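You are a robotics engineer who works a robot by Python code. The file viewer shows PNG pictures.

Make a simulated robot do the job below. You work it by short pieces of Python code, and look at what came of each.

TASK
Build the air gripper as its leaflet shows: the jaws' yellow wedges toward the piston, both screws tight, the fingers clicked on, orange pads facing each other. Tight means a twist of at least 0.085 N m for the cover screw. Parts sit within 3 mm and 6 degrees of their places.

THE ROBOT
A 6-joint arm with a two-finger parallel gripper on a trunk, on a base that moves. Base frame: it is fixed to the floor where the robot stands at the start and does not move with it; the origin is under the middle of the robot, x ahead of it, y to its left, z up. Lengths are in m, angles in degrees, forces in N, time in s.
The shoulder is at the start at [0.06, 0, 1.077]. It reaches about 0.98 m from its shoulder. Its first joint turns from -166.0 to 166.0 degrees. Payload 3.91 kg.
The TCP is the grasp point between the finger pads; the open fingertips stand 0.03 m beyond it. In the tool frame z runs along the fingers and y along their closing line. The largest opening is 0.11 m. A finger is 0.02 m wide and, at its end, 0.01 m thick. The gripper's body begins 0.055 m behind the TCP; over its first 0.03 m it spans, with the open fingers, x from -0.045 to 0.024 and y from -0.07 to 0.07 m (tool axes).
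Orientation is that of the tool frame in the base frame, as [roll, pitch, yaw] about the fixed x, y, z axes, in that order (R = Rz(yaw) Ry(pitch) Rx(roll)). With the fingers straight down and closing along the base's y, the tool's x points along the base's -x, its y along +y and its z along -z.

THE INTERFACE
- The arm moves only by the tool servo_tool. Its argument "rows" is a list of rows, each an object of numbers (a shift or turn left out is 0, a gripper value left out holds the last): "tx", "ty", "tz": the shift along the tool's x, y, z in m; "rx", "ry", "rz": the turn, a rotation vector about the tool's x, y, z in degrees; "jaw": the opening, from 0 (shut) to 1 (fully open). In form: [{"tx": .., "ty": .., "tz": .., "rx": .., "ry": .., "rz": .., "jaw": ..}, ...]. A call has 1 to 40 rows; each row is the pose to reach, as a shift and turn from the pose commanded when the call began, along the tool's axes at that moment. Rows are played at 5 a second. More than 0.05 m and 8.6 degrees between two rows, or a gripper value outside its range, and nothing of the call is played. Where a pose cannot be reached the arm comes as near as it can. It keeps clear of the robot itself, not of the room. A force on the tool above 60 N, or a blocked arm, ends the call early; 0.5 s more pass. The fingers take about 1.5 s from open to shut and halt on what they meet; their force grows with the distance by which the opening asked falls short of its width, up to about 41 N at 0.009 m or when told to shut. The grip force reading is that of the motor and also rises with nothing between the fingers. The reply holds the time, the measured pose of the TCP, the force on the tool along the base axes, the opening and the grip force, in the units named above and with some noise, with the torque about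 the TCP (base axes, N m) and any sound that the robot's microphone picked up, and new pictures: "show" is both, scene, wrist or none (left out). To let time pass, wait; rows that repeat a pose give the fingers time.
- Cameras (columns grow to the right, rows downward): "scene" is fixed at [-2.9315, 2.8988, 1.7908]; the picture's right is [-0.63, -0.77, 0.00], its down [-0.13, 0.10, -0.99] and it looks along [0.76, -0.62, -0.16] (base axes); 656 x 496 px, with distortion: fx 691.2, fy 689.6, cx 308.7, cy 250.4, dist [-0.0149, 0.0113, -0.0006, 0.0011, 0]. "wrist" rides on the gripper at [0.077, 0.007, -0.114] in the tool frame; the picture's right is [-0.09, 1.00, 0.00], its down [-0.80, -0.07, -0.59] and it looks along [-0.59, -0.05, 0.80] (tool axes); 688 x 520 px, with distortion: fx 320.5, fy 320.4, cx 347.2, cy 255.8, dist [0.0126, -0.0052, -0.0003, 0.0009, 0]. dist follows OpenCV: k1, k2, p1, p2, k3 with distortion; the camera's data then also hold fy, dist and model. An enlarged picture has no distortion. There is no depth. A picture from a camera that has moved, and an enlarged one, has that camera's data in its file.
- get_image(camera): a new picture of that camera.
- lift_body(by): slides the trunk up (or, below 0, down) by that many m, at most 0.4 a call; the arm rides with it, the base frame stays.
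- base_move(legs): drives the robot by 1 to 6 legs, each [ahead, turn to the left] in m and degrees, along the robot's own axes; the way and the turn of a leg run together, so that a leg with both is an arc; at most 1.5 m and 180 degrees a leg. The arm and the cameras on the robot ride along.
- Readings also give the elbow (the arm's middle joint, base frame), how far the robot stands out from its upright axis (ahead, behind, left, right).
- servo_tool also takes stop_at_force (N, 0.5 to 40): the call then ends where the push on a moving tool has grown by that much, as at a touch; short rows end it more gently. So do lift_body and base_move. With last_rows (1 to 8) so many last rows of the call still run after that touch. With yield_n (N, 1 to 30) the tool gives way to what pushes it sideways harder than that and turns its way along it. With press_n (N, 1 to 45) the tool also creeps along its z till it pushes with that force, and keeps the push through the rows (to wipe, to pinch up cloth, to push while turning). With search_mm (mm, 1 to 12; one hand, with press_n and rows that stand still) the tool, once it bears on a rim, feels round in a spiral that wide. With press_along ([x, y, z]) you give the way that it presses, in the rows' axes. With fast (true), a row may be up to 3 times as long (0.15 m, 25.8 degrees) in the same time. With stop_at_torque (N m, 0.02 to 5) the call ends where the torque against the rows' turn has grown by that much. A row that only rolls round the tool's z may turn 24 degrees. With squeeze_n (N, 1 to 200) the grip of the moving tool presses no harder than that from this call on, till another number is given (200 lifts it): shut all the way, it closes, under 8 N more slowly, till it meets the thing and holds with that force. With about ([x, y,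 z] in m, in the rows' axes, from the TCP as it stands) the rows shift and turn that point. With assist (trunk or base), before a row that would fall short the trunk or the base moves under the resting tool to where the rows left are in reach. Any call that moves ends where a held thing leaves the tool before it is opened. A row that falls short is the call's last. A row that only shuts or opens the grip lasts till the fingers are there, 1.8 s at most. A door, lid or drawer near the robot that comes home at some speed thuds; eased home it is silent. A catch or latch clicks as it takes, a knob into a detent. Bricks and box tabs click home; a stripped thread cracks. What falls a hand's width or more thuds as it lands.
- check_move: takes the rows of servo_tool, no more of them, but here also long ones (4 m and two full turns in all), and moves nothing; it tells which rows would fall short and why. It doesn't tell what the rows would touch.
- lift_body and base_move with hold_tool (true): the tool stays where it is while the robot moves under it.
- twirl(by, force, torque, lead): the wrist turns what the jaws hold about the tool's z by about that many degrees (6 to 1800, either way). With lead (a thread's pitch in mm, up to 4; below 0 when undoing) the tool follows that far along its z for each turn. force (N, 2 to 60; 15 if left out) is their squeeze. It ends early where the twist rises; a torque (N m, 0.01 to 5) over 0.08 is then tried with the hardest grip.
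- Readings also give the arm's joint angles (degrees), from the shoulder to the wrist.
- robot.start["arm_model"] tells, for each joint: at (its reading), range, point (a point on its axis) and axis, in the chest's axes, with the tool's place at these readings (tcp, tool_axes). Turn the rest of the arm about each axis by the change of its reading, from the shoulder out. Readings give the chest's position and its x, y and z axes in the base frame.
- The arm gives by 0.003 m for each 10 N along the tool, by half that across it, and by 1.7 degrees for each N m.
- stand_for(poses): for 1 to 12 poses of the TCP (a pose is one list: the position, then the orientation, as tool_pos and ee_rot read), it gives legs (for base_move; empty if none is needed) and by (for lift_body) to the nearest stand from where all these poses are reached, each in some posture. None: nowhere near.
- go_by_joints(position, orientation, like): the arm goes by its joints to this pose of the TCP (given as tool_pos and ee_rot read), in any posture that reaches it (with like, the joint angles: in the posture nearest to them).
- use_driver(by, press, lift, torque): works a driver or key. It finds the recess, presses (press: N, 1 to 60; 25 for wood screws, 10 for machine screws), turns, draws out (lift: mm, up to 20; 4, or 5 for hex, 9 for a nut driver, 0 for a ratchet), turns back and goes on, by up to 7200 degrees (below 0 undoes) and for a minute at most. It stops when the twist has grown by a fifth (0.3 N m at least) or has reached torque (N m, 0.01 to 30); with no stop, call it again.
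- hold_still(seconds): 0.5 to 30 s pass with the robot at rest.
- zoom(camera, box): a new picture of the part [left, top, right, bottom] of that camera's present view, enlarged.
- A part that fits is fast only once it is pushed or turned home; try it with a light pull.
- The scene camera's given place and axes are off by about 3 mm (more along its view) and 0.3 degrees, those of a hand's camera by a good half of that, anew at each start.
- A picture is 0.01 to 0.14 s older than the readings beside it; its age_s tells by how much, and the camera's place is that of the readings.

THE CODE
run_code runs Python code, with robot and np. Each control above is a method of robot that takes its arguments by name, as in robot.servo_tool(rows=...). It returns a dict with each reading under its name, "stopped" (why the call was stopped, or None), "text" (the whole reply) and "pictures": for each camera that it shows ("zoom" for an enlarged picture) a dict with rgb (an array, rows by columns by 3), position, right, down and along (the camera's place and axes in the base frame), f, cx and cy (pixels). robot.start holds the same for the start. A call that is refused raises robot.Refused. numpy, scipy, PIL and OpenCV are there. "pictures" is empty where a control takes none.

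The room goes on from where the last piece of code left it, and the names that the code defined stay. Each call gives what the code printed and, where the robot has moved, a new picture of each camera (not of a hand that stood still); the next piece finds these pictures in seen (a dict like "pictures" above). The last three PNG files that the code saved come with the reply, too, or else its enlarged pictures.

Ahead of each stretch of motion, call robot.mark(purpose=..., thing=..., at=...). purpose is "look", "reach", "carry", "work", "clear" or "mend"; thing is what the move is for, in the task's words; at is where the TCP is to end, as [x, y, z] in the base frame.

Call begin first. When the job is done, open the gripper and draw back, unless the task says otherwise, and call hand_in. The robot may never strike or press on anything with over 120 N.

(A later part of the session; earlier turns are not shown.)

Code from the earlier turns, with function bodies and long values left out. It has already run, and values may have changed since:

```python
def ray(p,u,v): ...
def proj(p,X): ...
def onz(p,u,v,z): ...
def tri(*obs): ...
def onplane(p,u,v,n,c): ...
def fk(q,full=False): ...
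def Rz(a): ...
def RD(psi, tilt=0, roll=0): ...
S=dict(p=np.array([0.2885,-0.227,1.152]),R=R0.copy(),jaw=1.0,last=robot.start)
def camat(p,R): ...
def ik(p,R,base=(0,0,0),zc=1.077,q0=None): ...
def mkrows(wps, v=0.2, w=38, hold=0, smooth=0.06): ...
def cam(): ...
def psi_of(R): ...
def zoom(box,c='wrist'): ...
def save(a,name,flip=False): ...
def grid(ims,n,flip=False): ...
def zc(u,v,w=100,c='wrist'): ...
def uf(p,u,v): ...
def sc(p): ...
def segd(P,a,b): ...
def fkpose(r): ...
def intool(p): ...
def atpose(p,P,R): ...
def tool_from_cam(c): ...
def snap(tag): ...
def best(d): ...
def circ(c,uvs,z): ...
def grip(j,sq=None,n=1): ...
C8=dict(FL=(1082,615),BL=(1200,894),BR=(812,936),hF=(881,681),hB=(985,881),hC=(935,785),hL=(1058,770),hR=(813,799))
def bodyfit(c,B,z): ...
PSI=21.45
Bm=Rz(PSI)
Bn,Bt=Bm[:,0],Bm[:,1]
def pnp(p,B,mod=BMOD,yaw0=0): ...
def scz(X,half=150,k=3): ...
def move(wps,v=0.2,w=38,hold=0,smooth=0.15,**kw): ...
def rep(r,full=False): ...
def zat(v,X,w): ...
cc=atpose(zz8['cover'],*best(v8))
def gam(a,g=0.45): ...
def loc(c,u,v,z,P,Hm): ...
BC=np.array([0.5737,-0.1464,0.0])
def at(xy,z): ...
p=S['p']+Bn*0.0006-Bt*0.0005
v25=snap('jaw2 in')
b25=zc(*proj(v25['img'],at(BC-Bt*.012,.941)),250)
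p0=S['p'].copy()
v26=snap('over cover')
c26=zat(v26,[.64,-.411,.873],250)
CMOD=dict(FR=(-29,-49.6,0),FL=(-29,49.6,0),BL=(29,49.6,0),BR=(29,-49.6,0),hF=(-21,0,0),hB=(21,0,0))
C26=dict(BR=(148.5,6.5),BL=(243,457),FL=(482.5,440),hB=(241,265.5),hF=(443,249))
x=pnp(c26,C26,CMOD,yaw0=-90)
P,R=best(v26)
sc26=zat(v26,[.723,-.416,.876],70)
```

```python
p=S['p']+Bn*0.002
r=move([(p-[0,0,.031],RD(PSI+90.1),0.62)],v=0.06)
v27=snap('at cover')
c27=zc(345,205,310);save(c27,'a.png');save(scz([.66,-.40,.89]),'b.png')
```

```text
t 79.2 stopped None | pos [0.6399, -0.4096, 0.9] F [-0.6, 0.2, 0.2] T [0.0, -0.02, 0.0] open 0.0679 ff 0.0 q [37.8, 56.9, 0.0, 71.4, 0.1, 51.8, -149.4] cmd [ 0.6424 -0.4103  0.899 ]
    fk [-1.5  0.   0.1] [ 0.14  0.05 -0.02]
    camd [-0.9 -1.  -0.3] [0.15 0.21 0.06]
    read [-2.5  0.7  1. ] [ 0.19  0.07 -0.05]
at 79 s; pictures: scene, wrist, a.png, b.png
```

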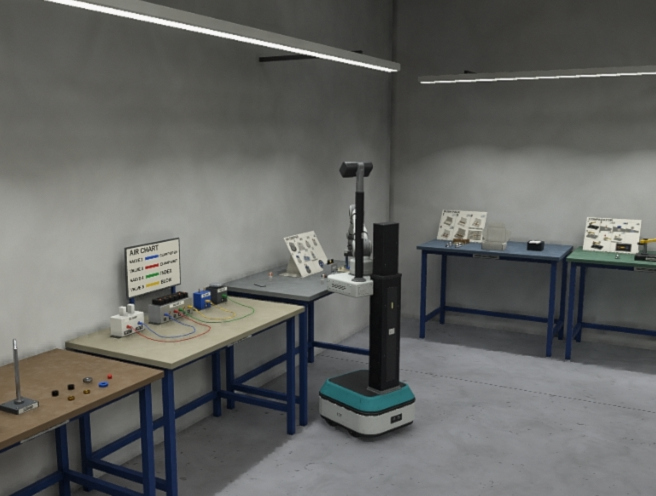

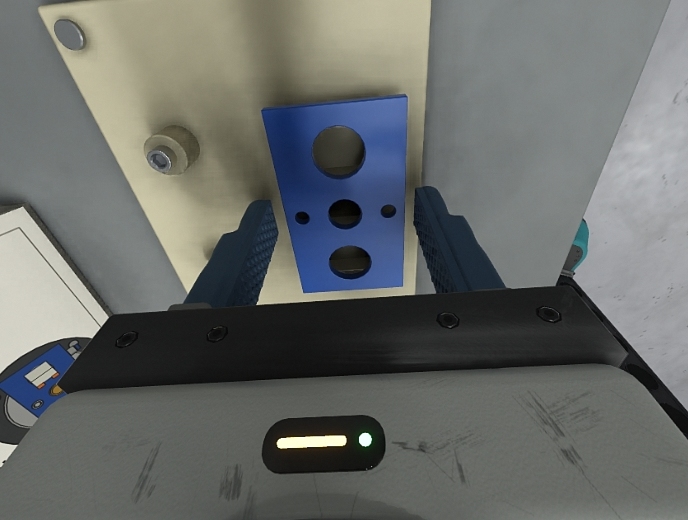

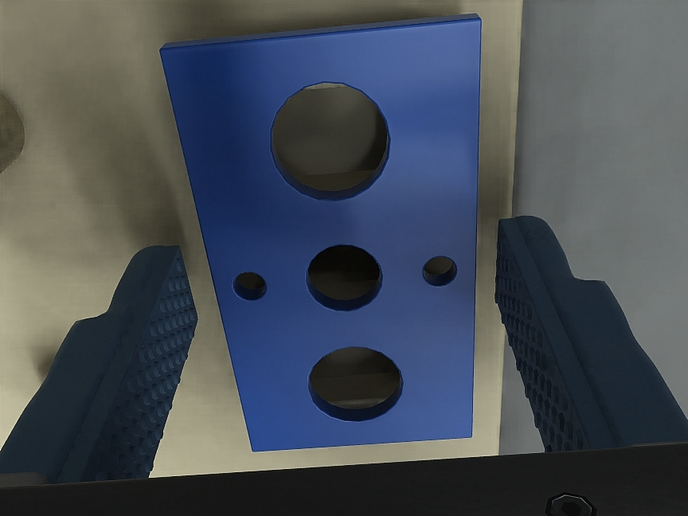

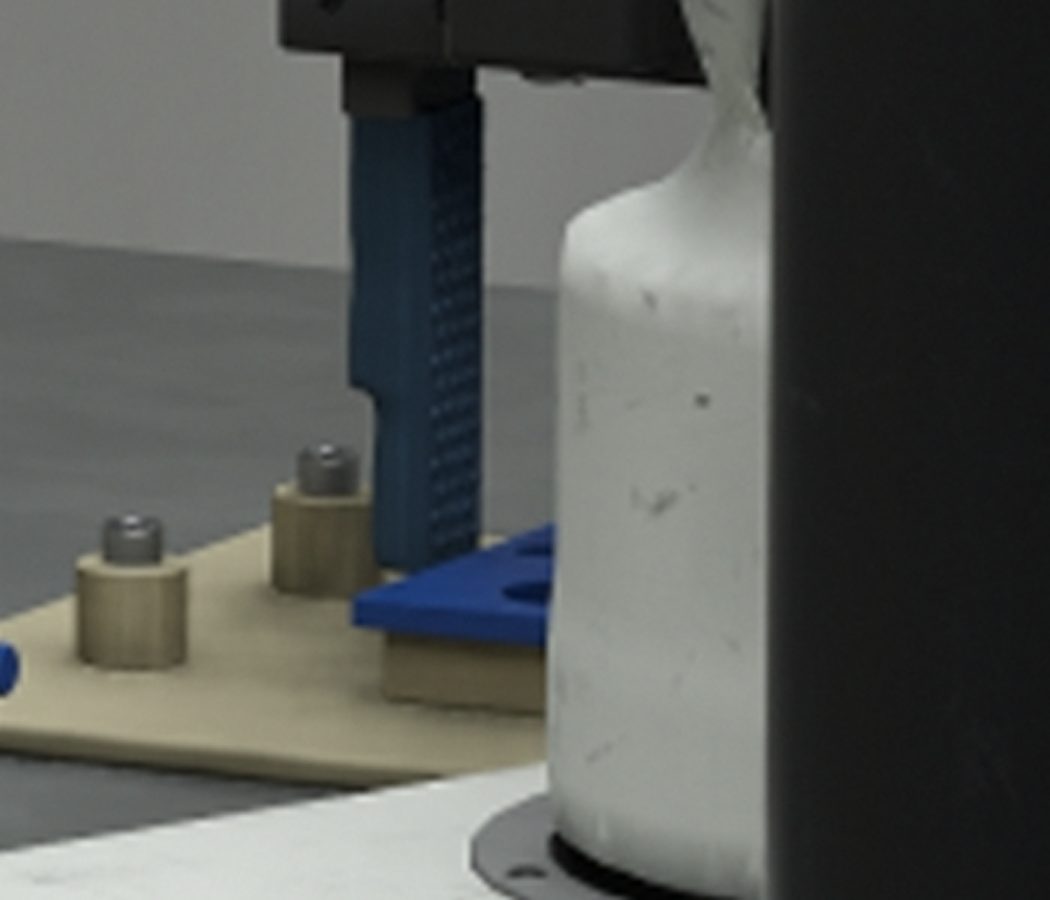

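```python
C27=dict(BR=(159.5,49.5),FR=(481.5,18.5),BL=(252,452.5),FL=(472.5,437.5),hB=(250,286),hF=(439.5,271))
x=pnp(c27,C27,CMOD,yaw0=-90)
assert 0.0245<x[2]<0.0265
r=grip(0,20,2)
robot.mark(purpose='carry',thing='cover',at=list(at(BC,0.9715)))
p0=S['p'].copy();pc=BC+[0.0006,0,0]-Bt*0.0003;Rc=RD(PSI+90.15)
r=move([(p0+[0,0,.02],S['R'],None,.08),(p0+[-.005,.01,.10],S['R']),(at(pc+[.01,-.09,0],1.035),Rc),(at(pc,1.03),Rc),(at(pc,1.012),Rc,None,0.06),(at(pc,0.992),Rc,None,0.035)],v=0.18,hold=1)
v28=snap('cover over body')
c28=zc(345,200,310);save(c28,'a.png');save(scz([.573,-.1475,.965]),'b.png')
```

```text
in tool mm [ 0.71  0.77 25.38] rot [ 0.3  -0.31  0.08] rms 0.23
t 80.3 stopped None | pos [0.6402, -0.4098, 0.8996] F [-0.1, -0.8, -0.5] T [0.04, 0.0, -0.01] open 0.0577 ff 19.6 q [37.8, 57.0, 0.0, 71.3, 0.1, 51.9, -149.3] cmd [ 0.6424 -0.4103  0.899 ]
   {'mean force': [-0.1, -0.04, 0.25]}
t 84.2 stopped None | pos [0.5735, -0.1458, 0.9926] F [0.0, 0.1, -0.9] T [-0.02, 0.02, 0.01] open 0.0577 ff 19.8 q [17.6, 27.3, 0.0, 112.5, 0.2, 40.4, -129.3] cmd [ 0.5744 -0.1467  0.992 ]
    fk [-0.9  0.5 -0.1] [ 0.19  0.17 -0.07]
    camd [-0.1  1.1  1.2] [ 0.19  0.26 -0.17]
    read [-0.9  0.9  0.6] [ 0.15  0.17 -0.1 ]
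at 84 s; pictures: scene, wrist, a.png, b.png
```

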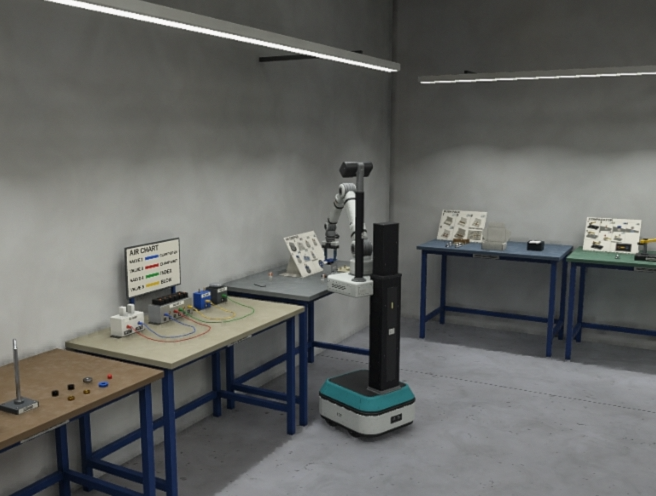

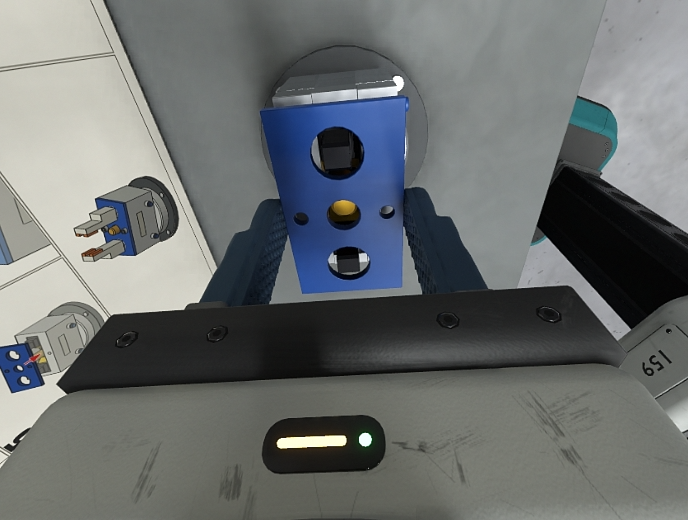

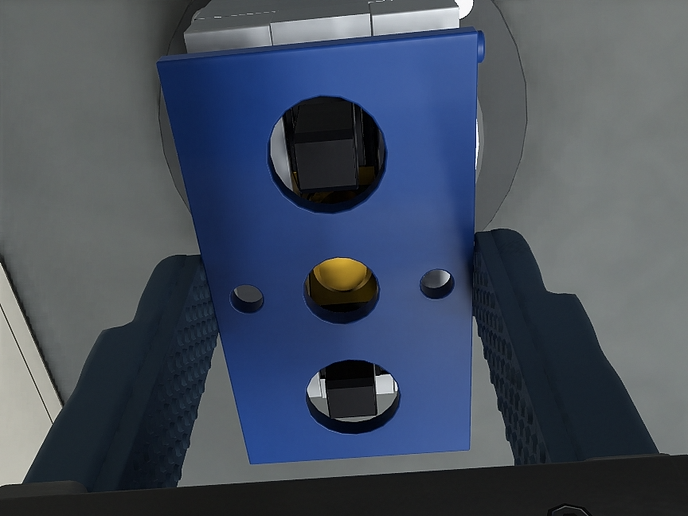

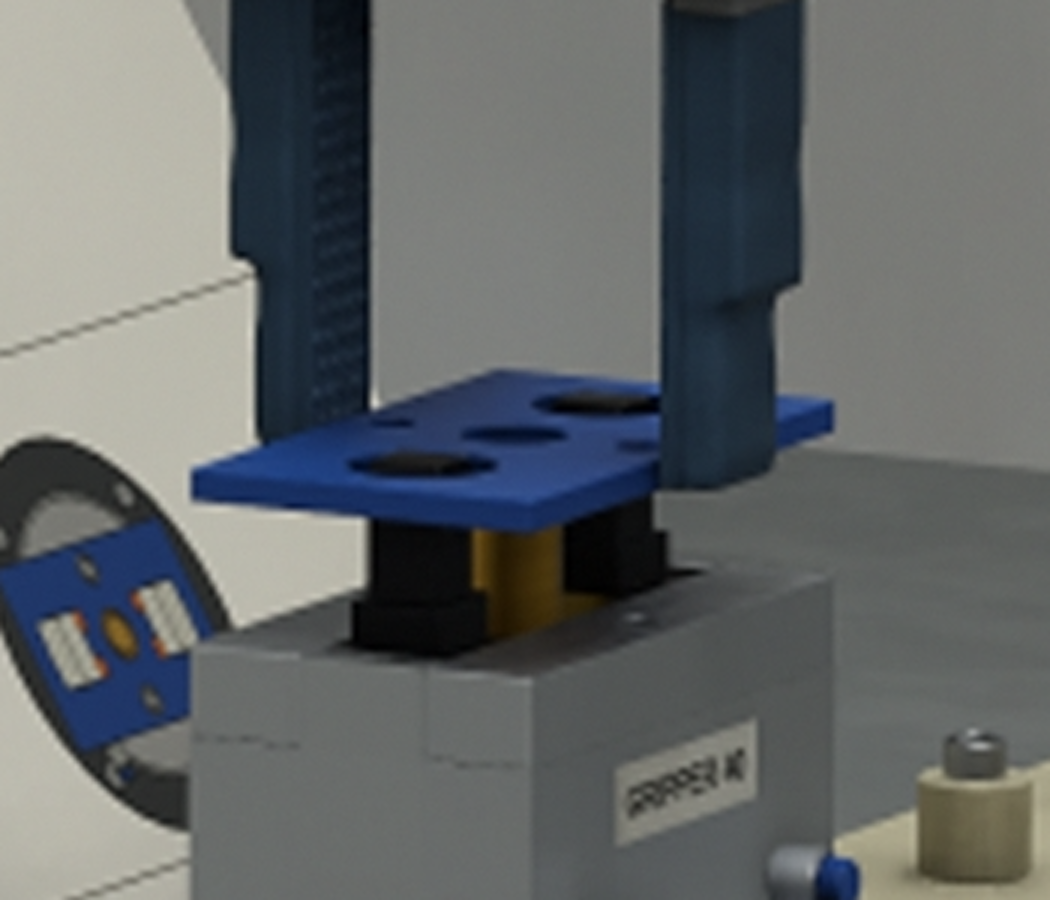

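```python
C28=dict(BR=(156.5,63.5),FR=(478.5,32.5),BL=(249.5,464.5),FL=(470,449.5),hB=(247.5,299),hF=(436.5,284))
x=pnp(c28,C28,CMOD,yaw0=-90)
q1=zc(338,152,70);q2=zc(349,262,70);q3=zc(335,105,170);q4=zc(345,214,120)
save(grid([gam(q1),gam(q2),q3,q4],2),'a.png')
```

```text
in tool mm [ 0.33  0.15 25.27] rot [ 0.42 -0.08  0.14] rms 0.24
at 84 s; pictures: a.png
```

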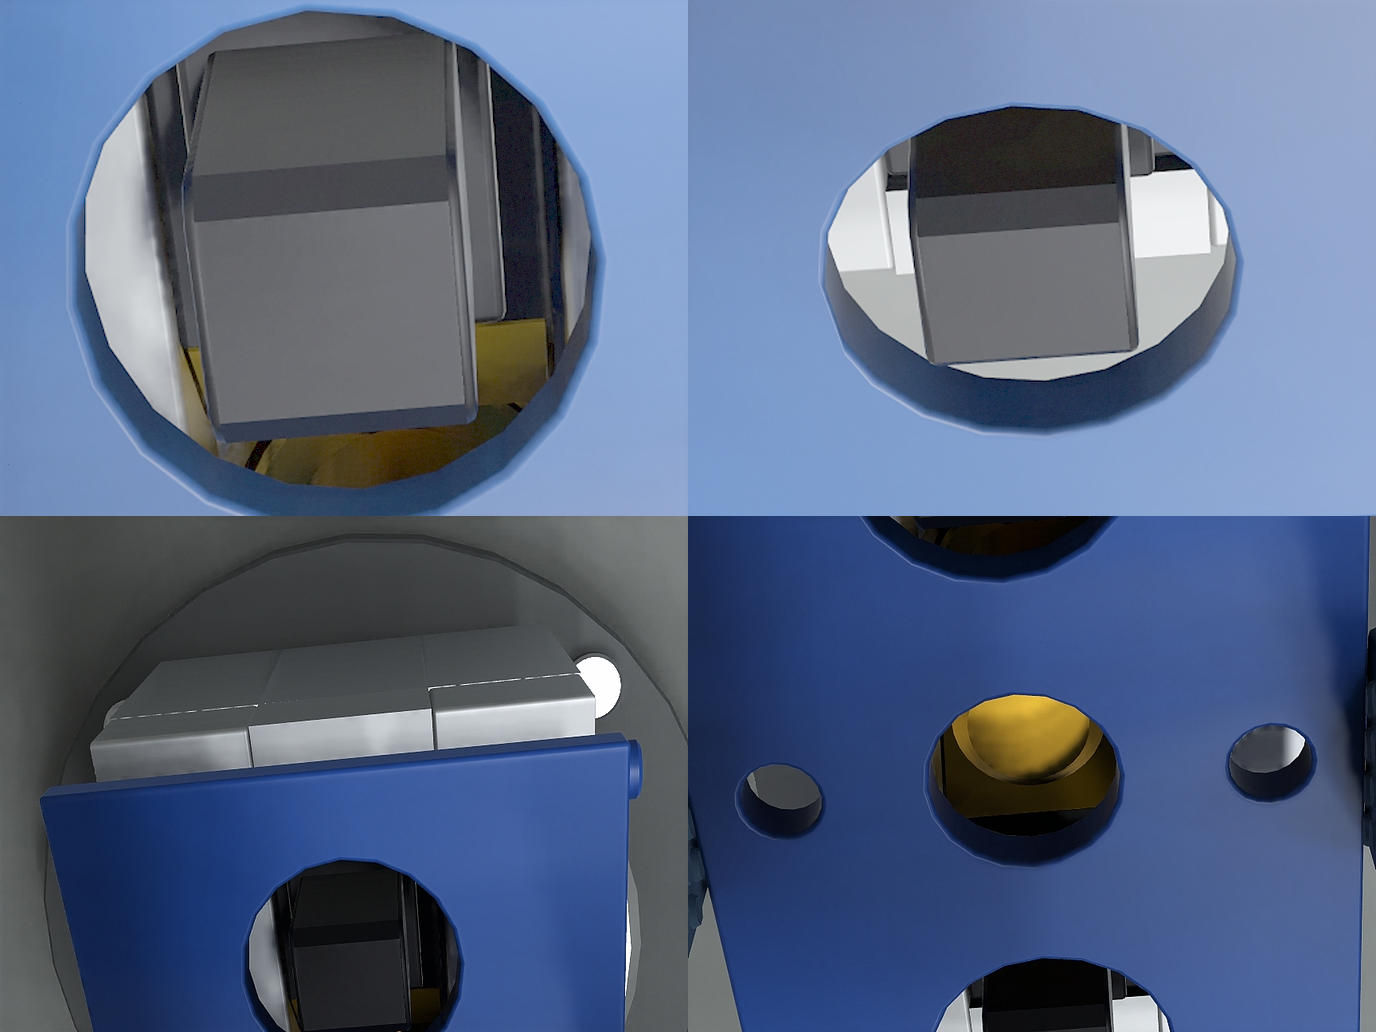

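```python
T=lambda p,u,v,z:(onz(intool(p),u,v,z)*1000).round(2)
print('body near',T(q3,90,742-516,.052),T(q3,595,696-516,.052),'far',T(q2,896-688,275,.052),T(q2,1211-688,252,.052))
for z in(.0245,.025):
    a=np.array([T(q1,u,v,z) for u,v in[(195,222),(448,200),(465,404),(219,424)]]);print('post R',a.mean(0),np.ptp(a,axis=0))
    a=np.array([T(q2,u-688,v,z) for u,v in[(918,237),(1116,222),(1130,346),(934,361)]]);print('post L',a.mean(0),np.ptp(a,axis=0))
print(circ(intool(q1),[(68,300),(606,255),(310,10),(578,400),(130,455)],.0253)[0]*1000,circ(intool(q2),[(821-688,280),(1243-688,265),(1010-688,104),(1050-688,435)],.0253)[0]*1000)
```

```text
body near [ 50.42 -28.76  52.  ] [50.03 29.12 52.  ] far [-49.58 -10.49  52.  ] [-49.49  10.47  52.  ]
post R [29.0875 -0.1175 24.5   ] [ 9.16 11.15  0.  ]
post L [-30.2075  -0.28    24.5   ] [ 8.9  11.11  0.  ]
post R [28.9125 -0.15   25.    ] [ 9.19 11.2   0.  ]
post L [-30.6025  -0.315   25.    ] [ 8.93 11.14  0.  ]
[29.7584  0.103  25.3   ] [-29.7136   0.1748  25.3   ]
at 84 s; pictures: none, as the robot has not moved
```

```python
p=S['p']+Bt*0.0005+Bn*0.0002
r=move([(p-[0,0,.004],S['R']),(p-[0,0,.018],S['R'])],v=0.014,stop_at_force=3)
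v29=snap('cover low')
q1=zc(338,152,80);q2=zc(349,262,80);q3=zc(335,115,180);q4=zc(345,214,120)
save(grid([gam(q1),gam(q2),q3,q4],2),'a.png');save(scz([.573,-.1475,.965]),'b.png')
```

```text
t 86.4 stopped None | pos [0.574, -0.1455, 0.9734] F [-0.1, -0.5, -0.9] T [0.01, 0.0, 0.01] open 0.0577 ff 20.1 q [17.6, 29.1, 0.0, 113.0, 0.2, 38.0, -129.2] cmd [ 0.5744 -0.1461  0.974 ]
    fk [-0.5 -0.1  0.4] [ 0.14  0.08 -0.17]
    camd [0.8 0.9 1.1] [ 0.12  0.15 -0.06]
    read [-0.4  0.6 -0.6] [ 0.15  0.17 -0.1 ]
at 86 s; pictures: scene, wrist, a.png, b.png
```

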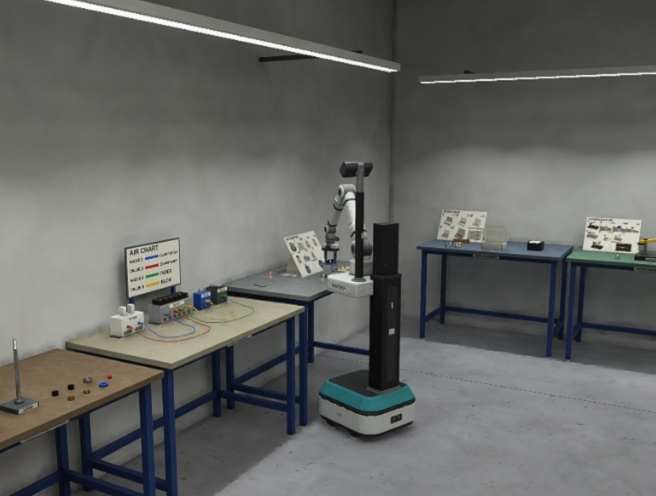

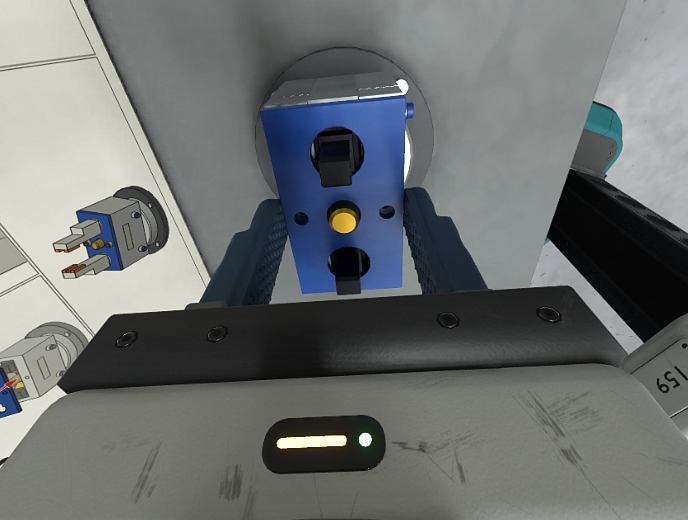

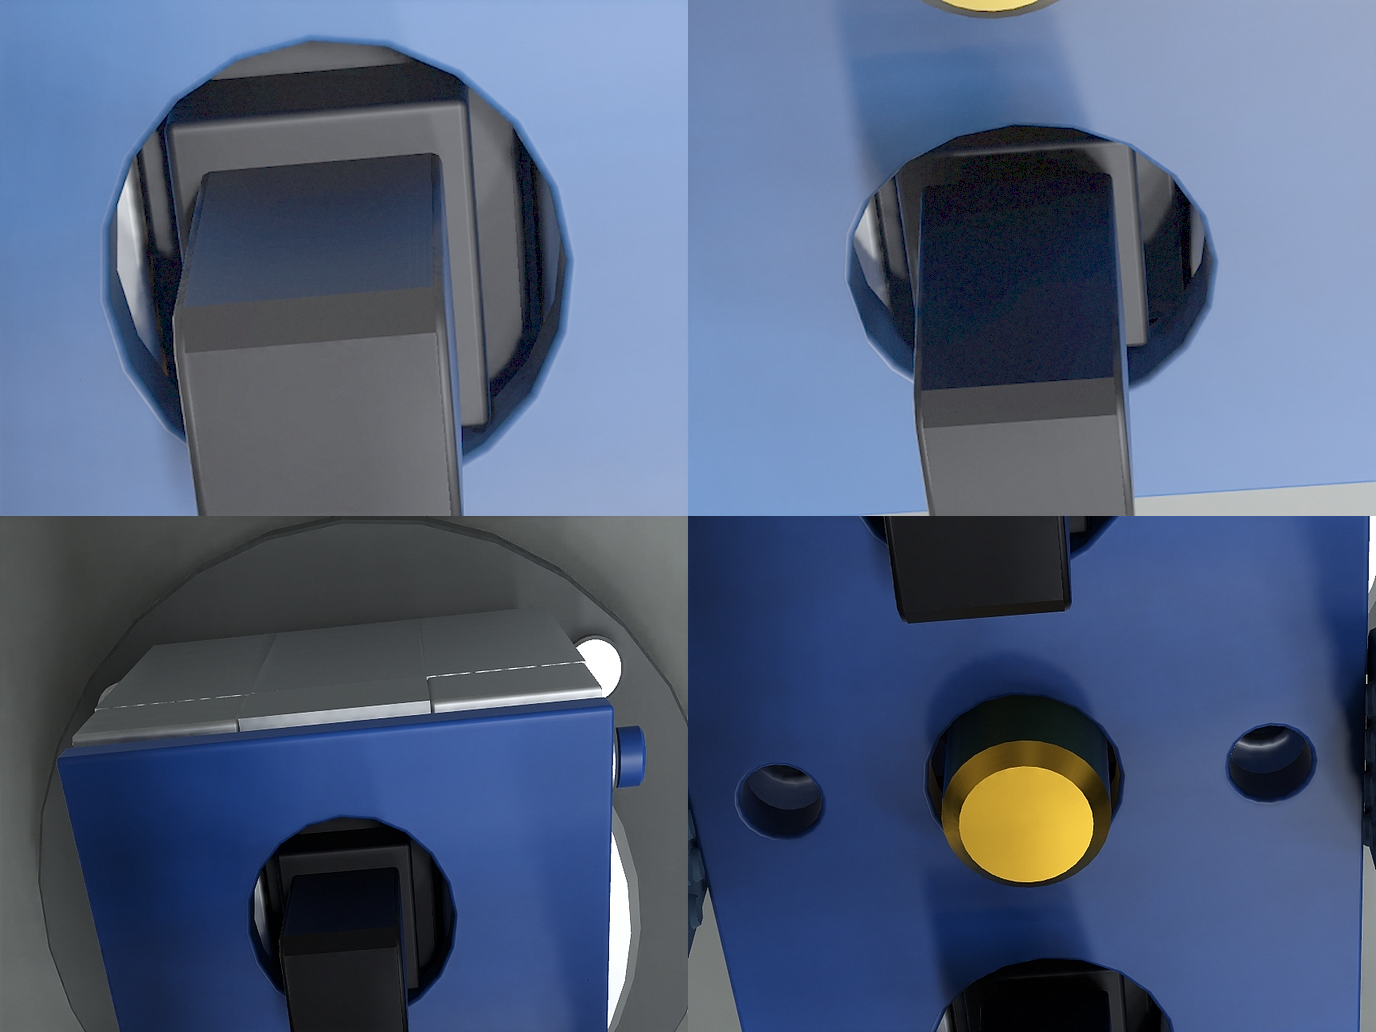

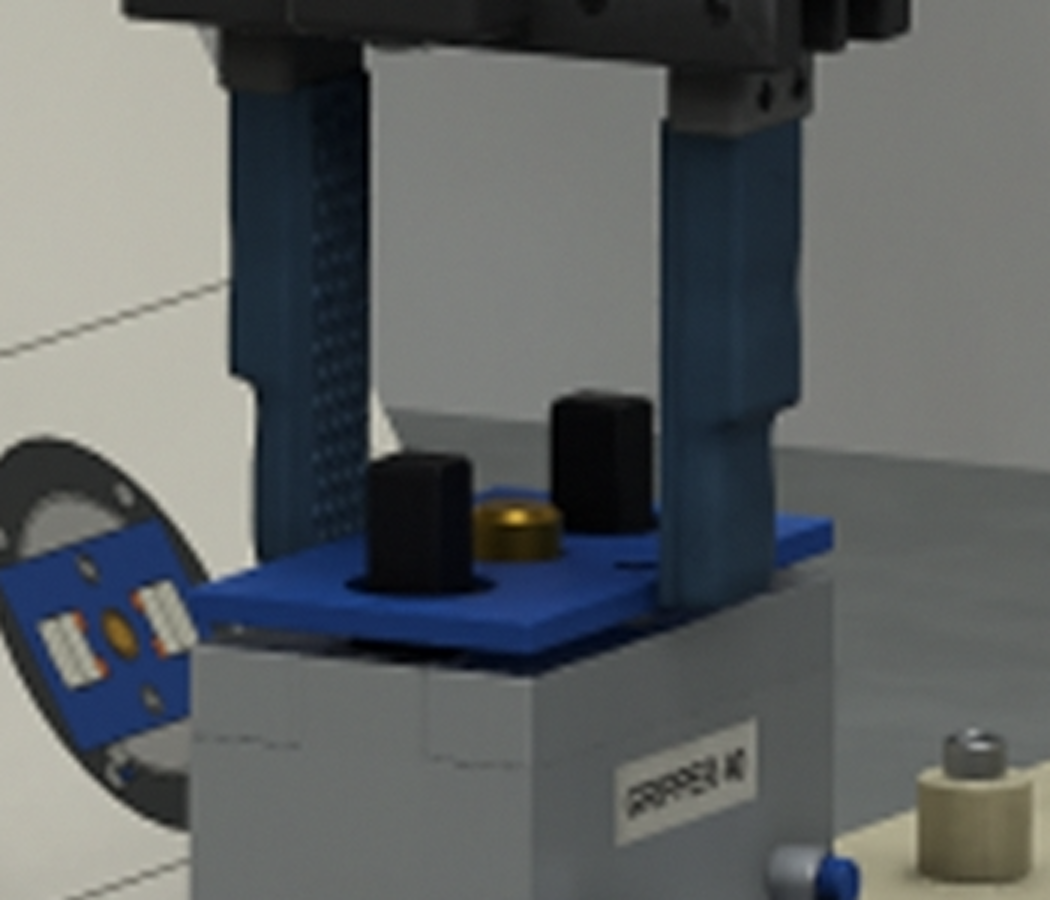

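```python
for z in(.0335,.034): print('body near',T(q3,73,737-516,z),T(q3,601.5,687-516,z))
print('cover near',T(q3,57.5,760-516,.0253),T(q3,612.5,708-516,.0253))
print('piston',circ(intool(q4),[(959-688,826-516),(1094-688,822-516),(1026-688,766-516),(1027-688,882-516)],.0178))
print('holes',circ(intool(q4),[(736-688,800-516),(825-688,803-516),(779-688,763-516),(782-688,839-516)],.0253),circ(intool(q4),[(1227-688,764-516),(1316-688,760-516),(1272-688,723-516),(1270-688,802-516)],.0253))
print('body hole near rim',T(q4,790-688,779-516,.0338),T(q4,1259-688,739-516,.0338))
```

```text
body near [ 50.66 -28.65  33.5 ] [50.51 29.05 33.5 ]
body near [ 50.57 -28.78  34.  ] [50.42 29.12 34.  ]
cover near [ 50.09 -28.69  25.3 ] [49.95 29.05 25.3 ]
piston (array([0.0004, 0.0004, 0.0178]), np.float64(0.011))
holes (array([ 0.0002, -0.021 ,  0.0253]), np.float64(0.0076)) (array([0.0002, 0.0212, 0.0253]), np.float64(0.0076))
body hole near rim [ -2.31 -21.53  33.8 ] [-1.99 20.87 33.8 ]
at 86 s; pictures: none, as the robot has not moved
```

```python
p=S['p']-Bt*0.0002
r=move([(p-[0,0,.001],S['R']),(p-[0,0,.006],S['R'])],v=0.007,stop_at_force=4)
v30=snap('cover down')
q3=zc(335,115,180);q4=zc(345,214,120)
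save(grid([q3,gam(q4,.7)],2),'a.png');save(scz([.573,-.1475,.965]),'b.png')
```

```text
t 88.3 stopped stopped in row 7: the force on the tool changed by as much as was asked; the commanded pose now lies on the row's line, as far along as the tool got | pos [0.5722, -0.1465, 0.9712] F [0.4, 0.4, 0.3] T [0.06, 0.0, -0.03] open 0.0577 ff 19.9 q [17.6, 29.5, 0.0, 113.1, 0.2, 37.5, -129.2] cmd [ 0.5745 -0.1463  0.9712]
    fk [-0.8  0.1 -0.6] [ 0.15  0.07 -0.17]
    camd [-0.2  0.1  0.7] [ 0.1   0.15 -0.1 ]
    read [-2.3 -0.2 -0. ] [ 0.19  0.07 -0.1 ]
at 88 s; pictures: scene, wrist, a.png, b.png
```

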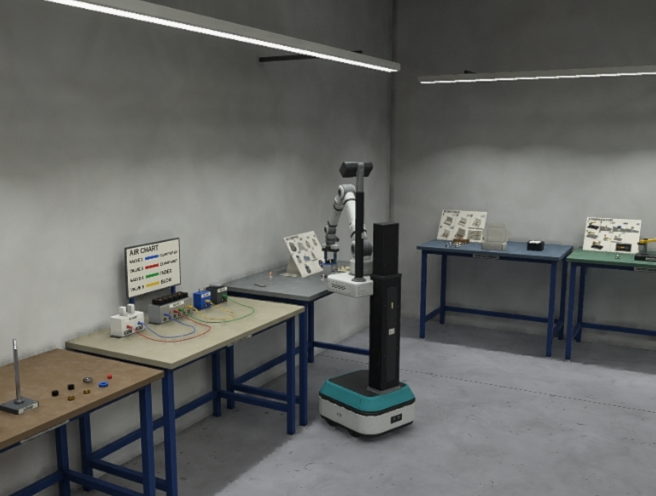

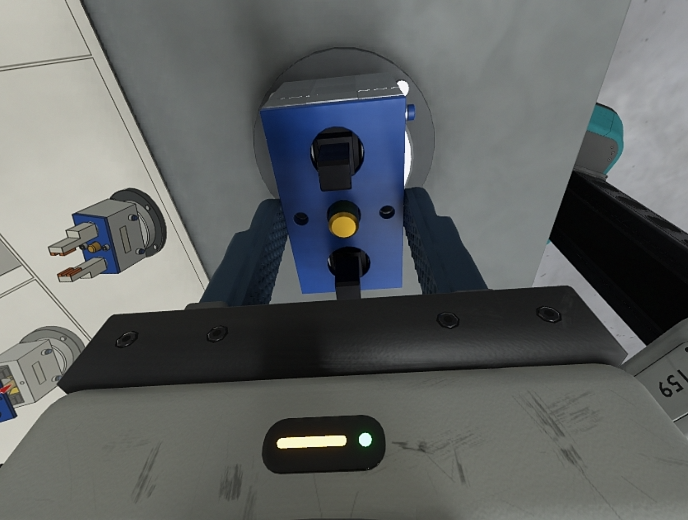

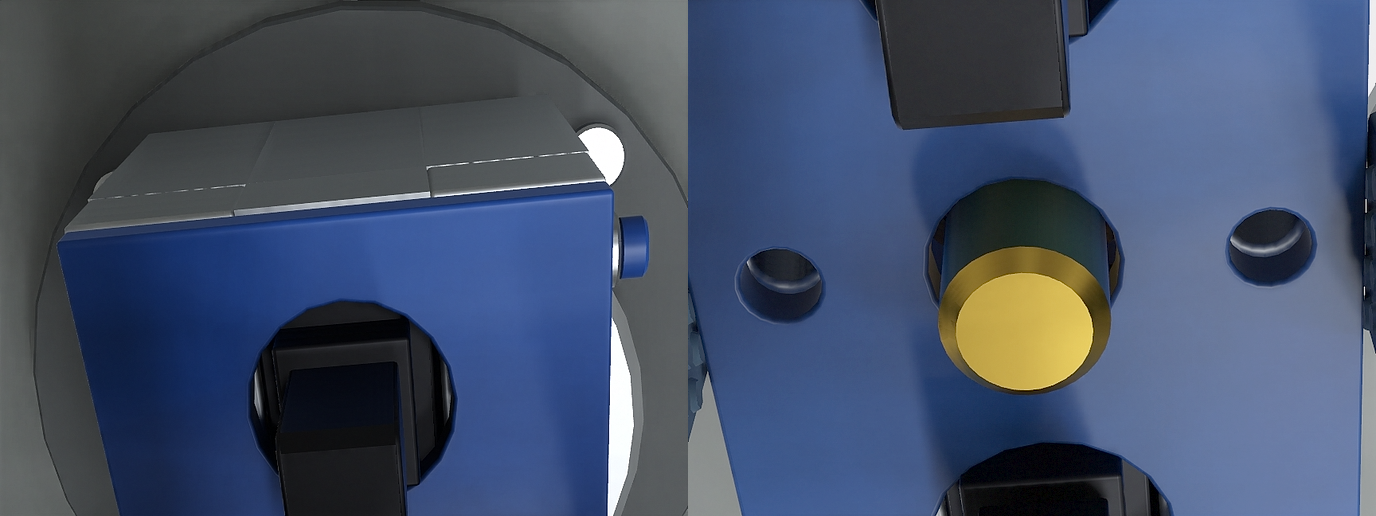

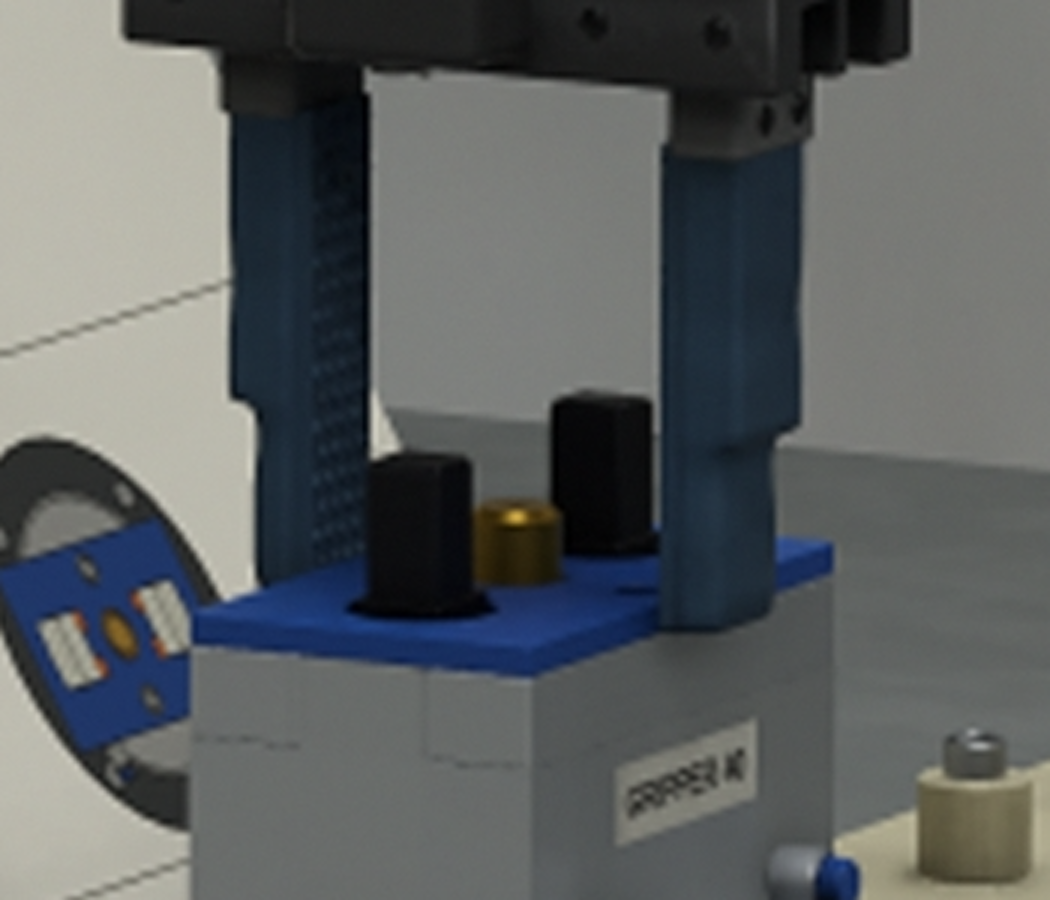

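```python
robot.mark(purpose='clear',thing='cover',at=list(S['p']+[0,0,.04]))
r=grip(0.62)
for z in(.877,.878,.879): print(circ(sc26,[(219,240),(418,292),(295,169),(345,360)],z))
SC1=np.array([0.7,-0.352,0])
robot.mark(purpose='reach',thing='first screw',at=list(at(SC1,0.902)))
p0=S['p'].copy()
r=move([(p0+[0,0,.04],S['R'],None,.1),(p0+[0.004,-.012,.052],RD(108)),(at(SC1,0.97),RD(45),0.22),(at(SC1,0.925),RD(45),None,.1)],v=0.2,w=40,hold=1)
v31=snap('over screw1')
s31=zat(v31,at(SC1,.876),70);s31b=zat(v31,[.724,-.417,.876],70)
save(grid([s31,s31b],2),'a.png');save(scz([.70,-.36,.89]),'b.png')
```

```text
t 89.1 stopped None | pos [0.5724, -0.1464, 0.9709] F [-0.6, 0.4, 0.0] T [0.0, -0.02, 0.01] open 0.0678 ff 0.0 q [17.6, 29.5, 0.0, 113.1, 0.2, 37.5, -129.2] cmd [ 0.5745 -0.1463  0.9712]
   {'mean force': [0.03, 0.39, 0.36]}
(array([ 0.7238, -0.4156,  0.877 ]), np.float64(0.0098))
(array([ 0.7235, -0.416 ,  0.878 ]), np.float64(0.0097))
(array([ 0.7231, -0.4165,  0.879 ]), np.float64(0.0097))
t 92.5 stopped None | pos [0.6982, -0.3522, 0.9235] F [-0.1, -0.5, 0.0] T [-0.03, 0.01, 0.01] open 0.0249 ff 0.1 q [31.0, 57.0, 0.0, 66.8, 0.1, 56.4, -76.2] cmd [ 0.7   -0.352  0.925]
    fk [-1.7 -0.3 -1.3] [0.18 0.15 0.13]
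    camd [-1.3 -0.5 -0.9] [0.29 0.09 0.16]
    read [-1.8 -0.2 -1.5] [0.21 0.21 0.1 ]
at 92 s; pictures: scene, wrist, a.png, b.png
```

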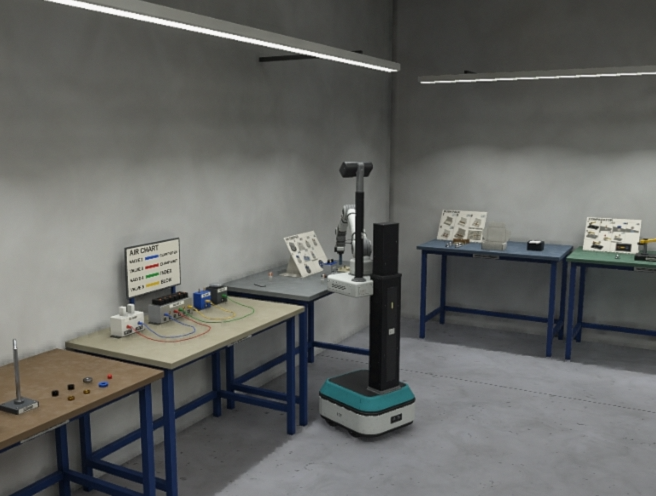

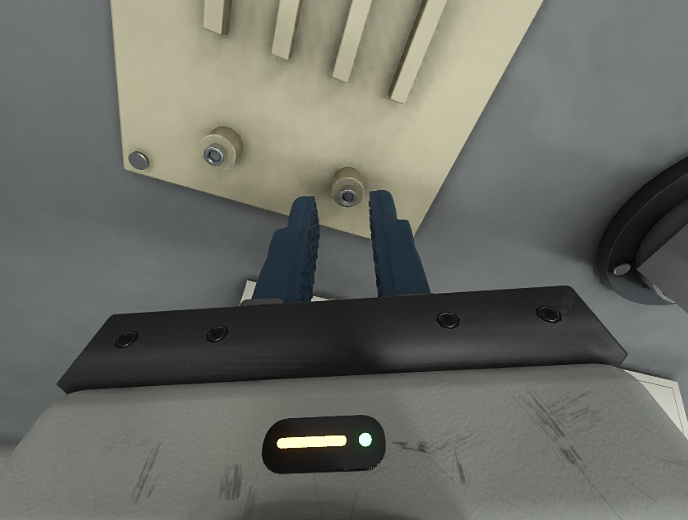

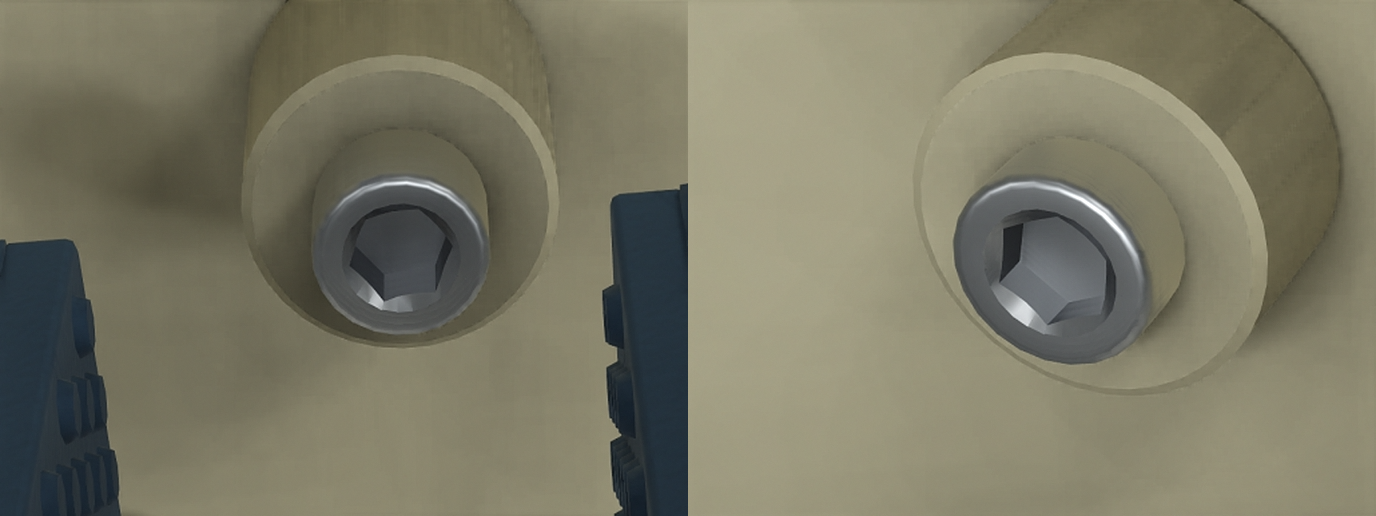

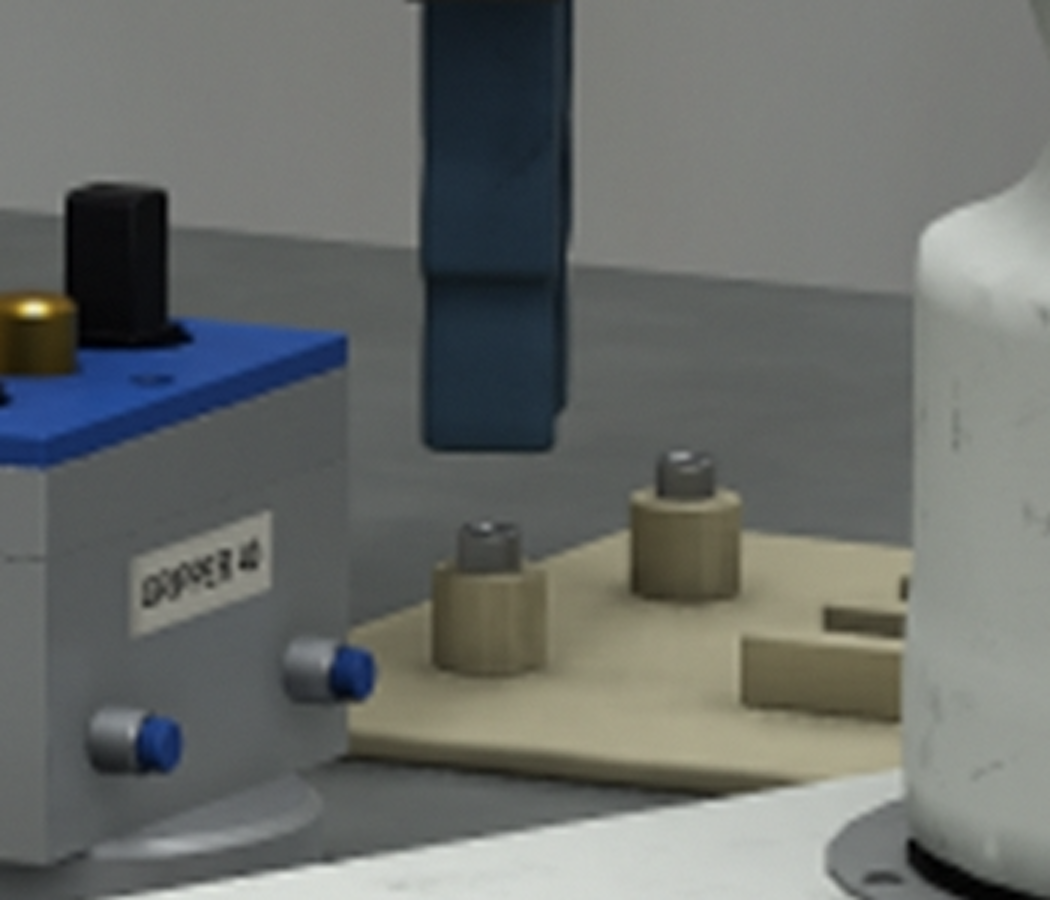

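```python
for z in(.045,.046,.047): print(circ(intool(s31),[(311.5,255),(490.5,254),(400,174),(401,334.5)],z),circ(intool(s31),[(241,200),(560,200),(400,54),(400,348)],z+.0065))
print(circ(s31,[(311.5,255),(490.5,254),(400,174),(401,334.5)],.8775),best(v31)[0])
print(circ(s31b,[(953-688,245),(1151-688,295),(1035-688,175),(1075-688,364)],.8775),tri((s31b,1051-688,270),(sc26,317,265)))
```

```text
(array([-0.0001,  0.0022,  0.045 ]), np.float64(0.0098)) (array([-0.0002,  0.0021,  0.0515]), np.float64(0.0181))
(array([-0.0006,  0.0021,  0.046 ]), np.float64(0.0098)) (array([-0.0006,  0.0021,  0.0525]), np.float64(0.0182))
(array([-0.0011,  0.0021,  0.047 ]), np.float64(0.0099)) (array([-0.0011,  0.002 ,  0.0535]), np.float64(0.0183))
(array([ 0.6973, -0.3501,  0.8775]), np.float64(0.0098)) [ 0.6984 -0.3523  0.9238]
(array([ 0.7231, -0.4157,  0.8775]), np.float64(0.0098)) (array([ 0.7236, -0.4158,  0.8771]), [0.0003, 0.0003])
at 92 s; pictures: none, as the robot has not moved
```

```python
p=S['p']+S['R']@[-.0006,.0016,0]
r=move([(p-[0,0,.0213],S['R'],0.17)],v=0.05,hold=1)
v32=snap('at screw1')
s32=zc(345,207,70);save(s32,'a.png');save(scz([.70,-.36,.89]),'b.png')
```

```text
t 93.9 stopped None | pos [0.6975, -0.3501, 0.9016] F [-0.2, 0.0, -0.7] T [0.03, 0.02, -0.01] open 0.0189 ff 0.1 q [30.9, 58.6, 0.0, 67.1, 0.1, 54.5, -75.7] cmd [ 0.6993 -0.3504  0.9037]
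    fk [-1.1 -0.3 -0.8] [ 0.18  0.15 -0.27]
    camd [-0.6 -1.4  0. ] [ 0.21  0.23 -0.2 ]
    read [-1.8  0.3 -2.1] [ 0.28  0.14 -0.2 ]
at 94 s; pictures: scene, wrist, a.png, b.png
```

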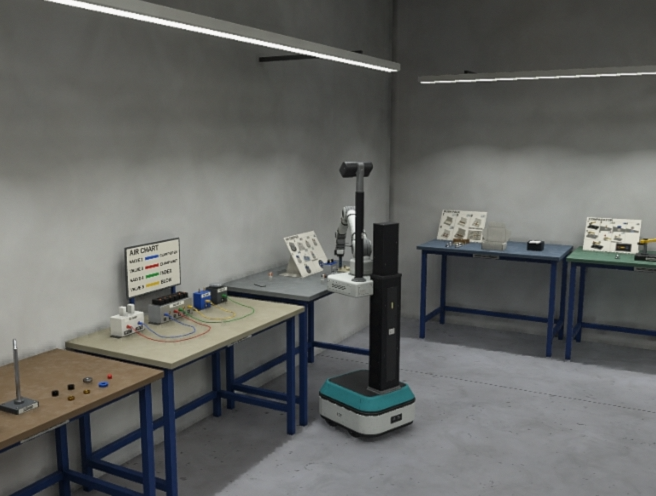

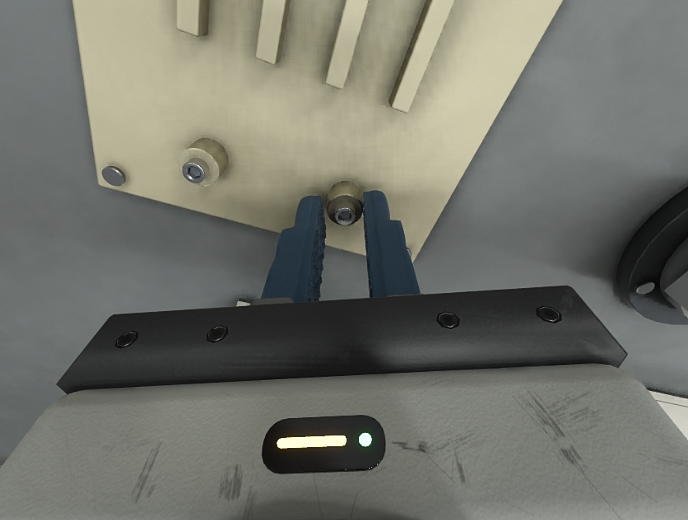

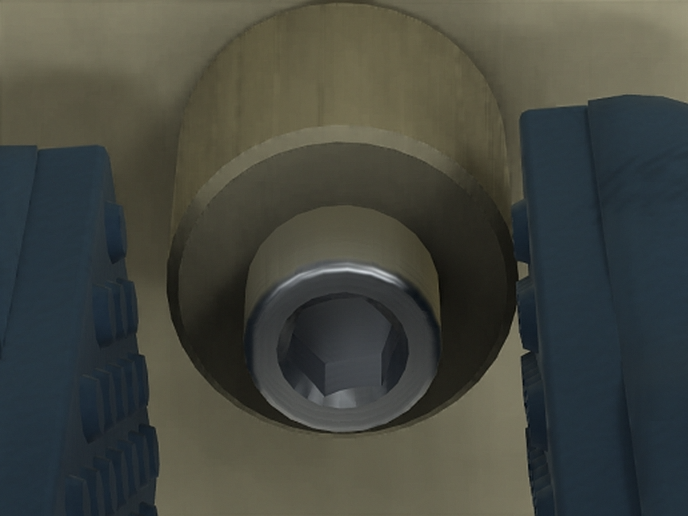

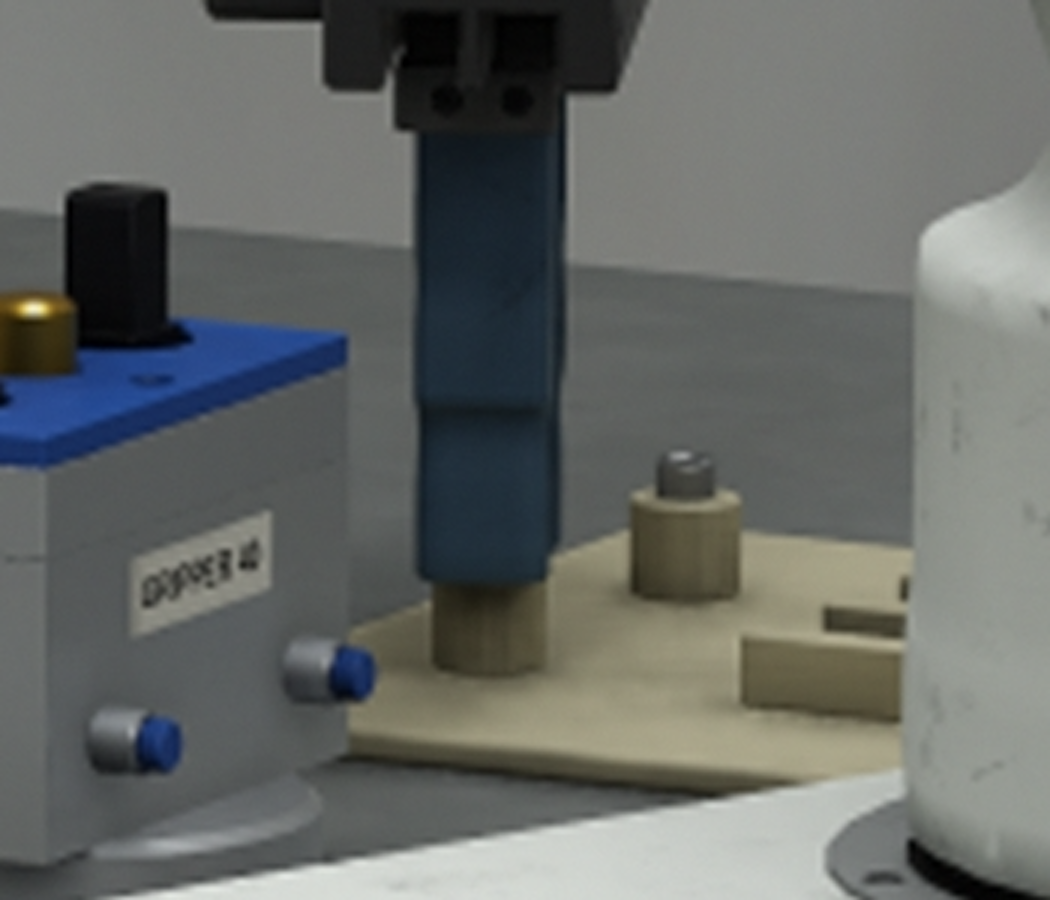

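```python
print(circ(intool(s32),[(244.5,346),(442,346),(341,261.5),(344,432)],.0248))
r=grip(0,15,2)
HB=BC+Bn*.021;HF=BC-Bn*.021
robot.mark(purpose='carry',thing='first screw',at=list(at(HB,0.982)))
p0=S['p'].copy();ph=HB+[0.0006,0,0];Rs=RD(PSI+30)
r=move([(p0+[0,0,.024],S['R'],None,.04),(p0+[-.01,.015,.10],S['R']),(at(ph+[.02,-.07,0],1.035),Rs),(at(ph,1.03),Rs),(at(ph,0.996),Rs,None,0.05)],v=0.18,hold=1)
v33=snap('screw1 over hole')
s33=zc(345,200,90);b33=zc(*proj(v33['img'],at(BC,.946)),300)
save(grid([gam(s33,.7),b33],2),'a.png');save(scz([.573,-.1475,.965]),'b.png')
```

```text
(array([0.    , 0.0007, 0.0248]), np.float64(0.0098))
t 95.3 stopped None | pos [0.698, -0.3505, 0.9025] F [-0.1, -0.9, 0.5] T [0.01, 0.05, 0.0] open 0.009 ff 21.7 q [30.9, 58.7, 0.0, 66.9, 0.1, 54.7, -75.6] cmd [ 0.6993 -0.3504  0.9037]
   {'mean force': [-0.04, 0.12, 0.1]}
t 99.3 stopped None | pos [0.5926, -0.1383, 0.9956] F [-0.5, 0.0, 0.8] T [-0.03, -0.02, 0.01] open 0.009 ff 21.3 q [16.1, 28.8, 0.0, 109.3, 0.1, 42.2, -67.3] cmd [ 0.5938 -0.1387  0.996 ]
    fk [-1.3  0.  -1.8] [ 0.15  0.29 -0.34]
    camd [ 0.6  0.  -0.9] [ 0.06  0.3  -0.3 ]
    read [-1.2  0.4 -0.4] [ 0.19  0.23 -0.35]
at 99 s; pictures: scene, wrist, a.png, b.png
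```

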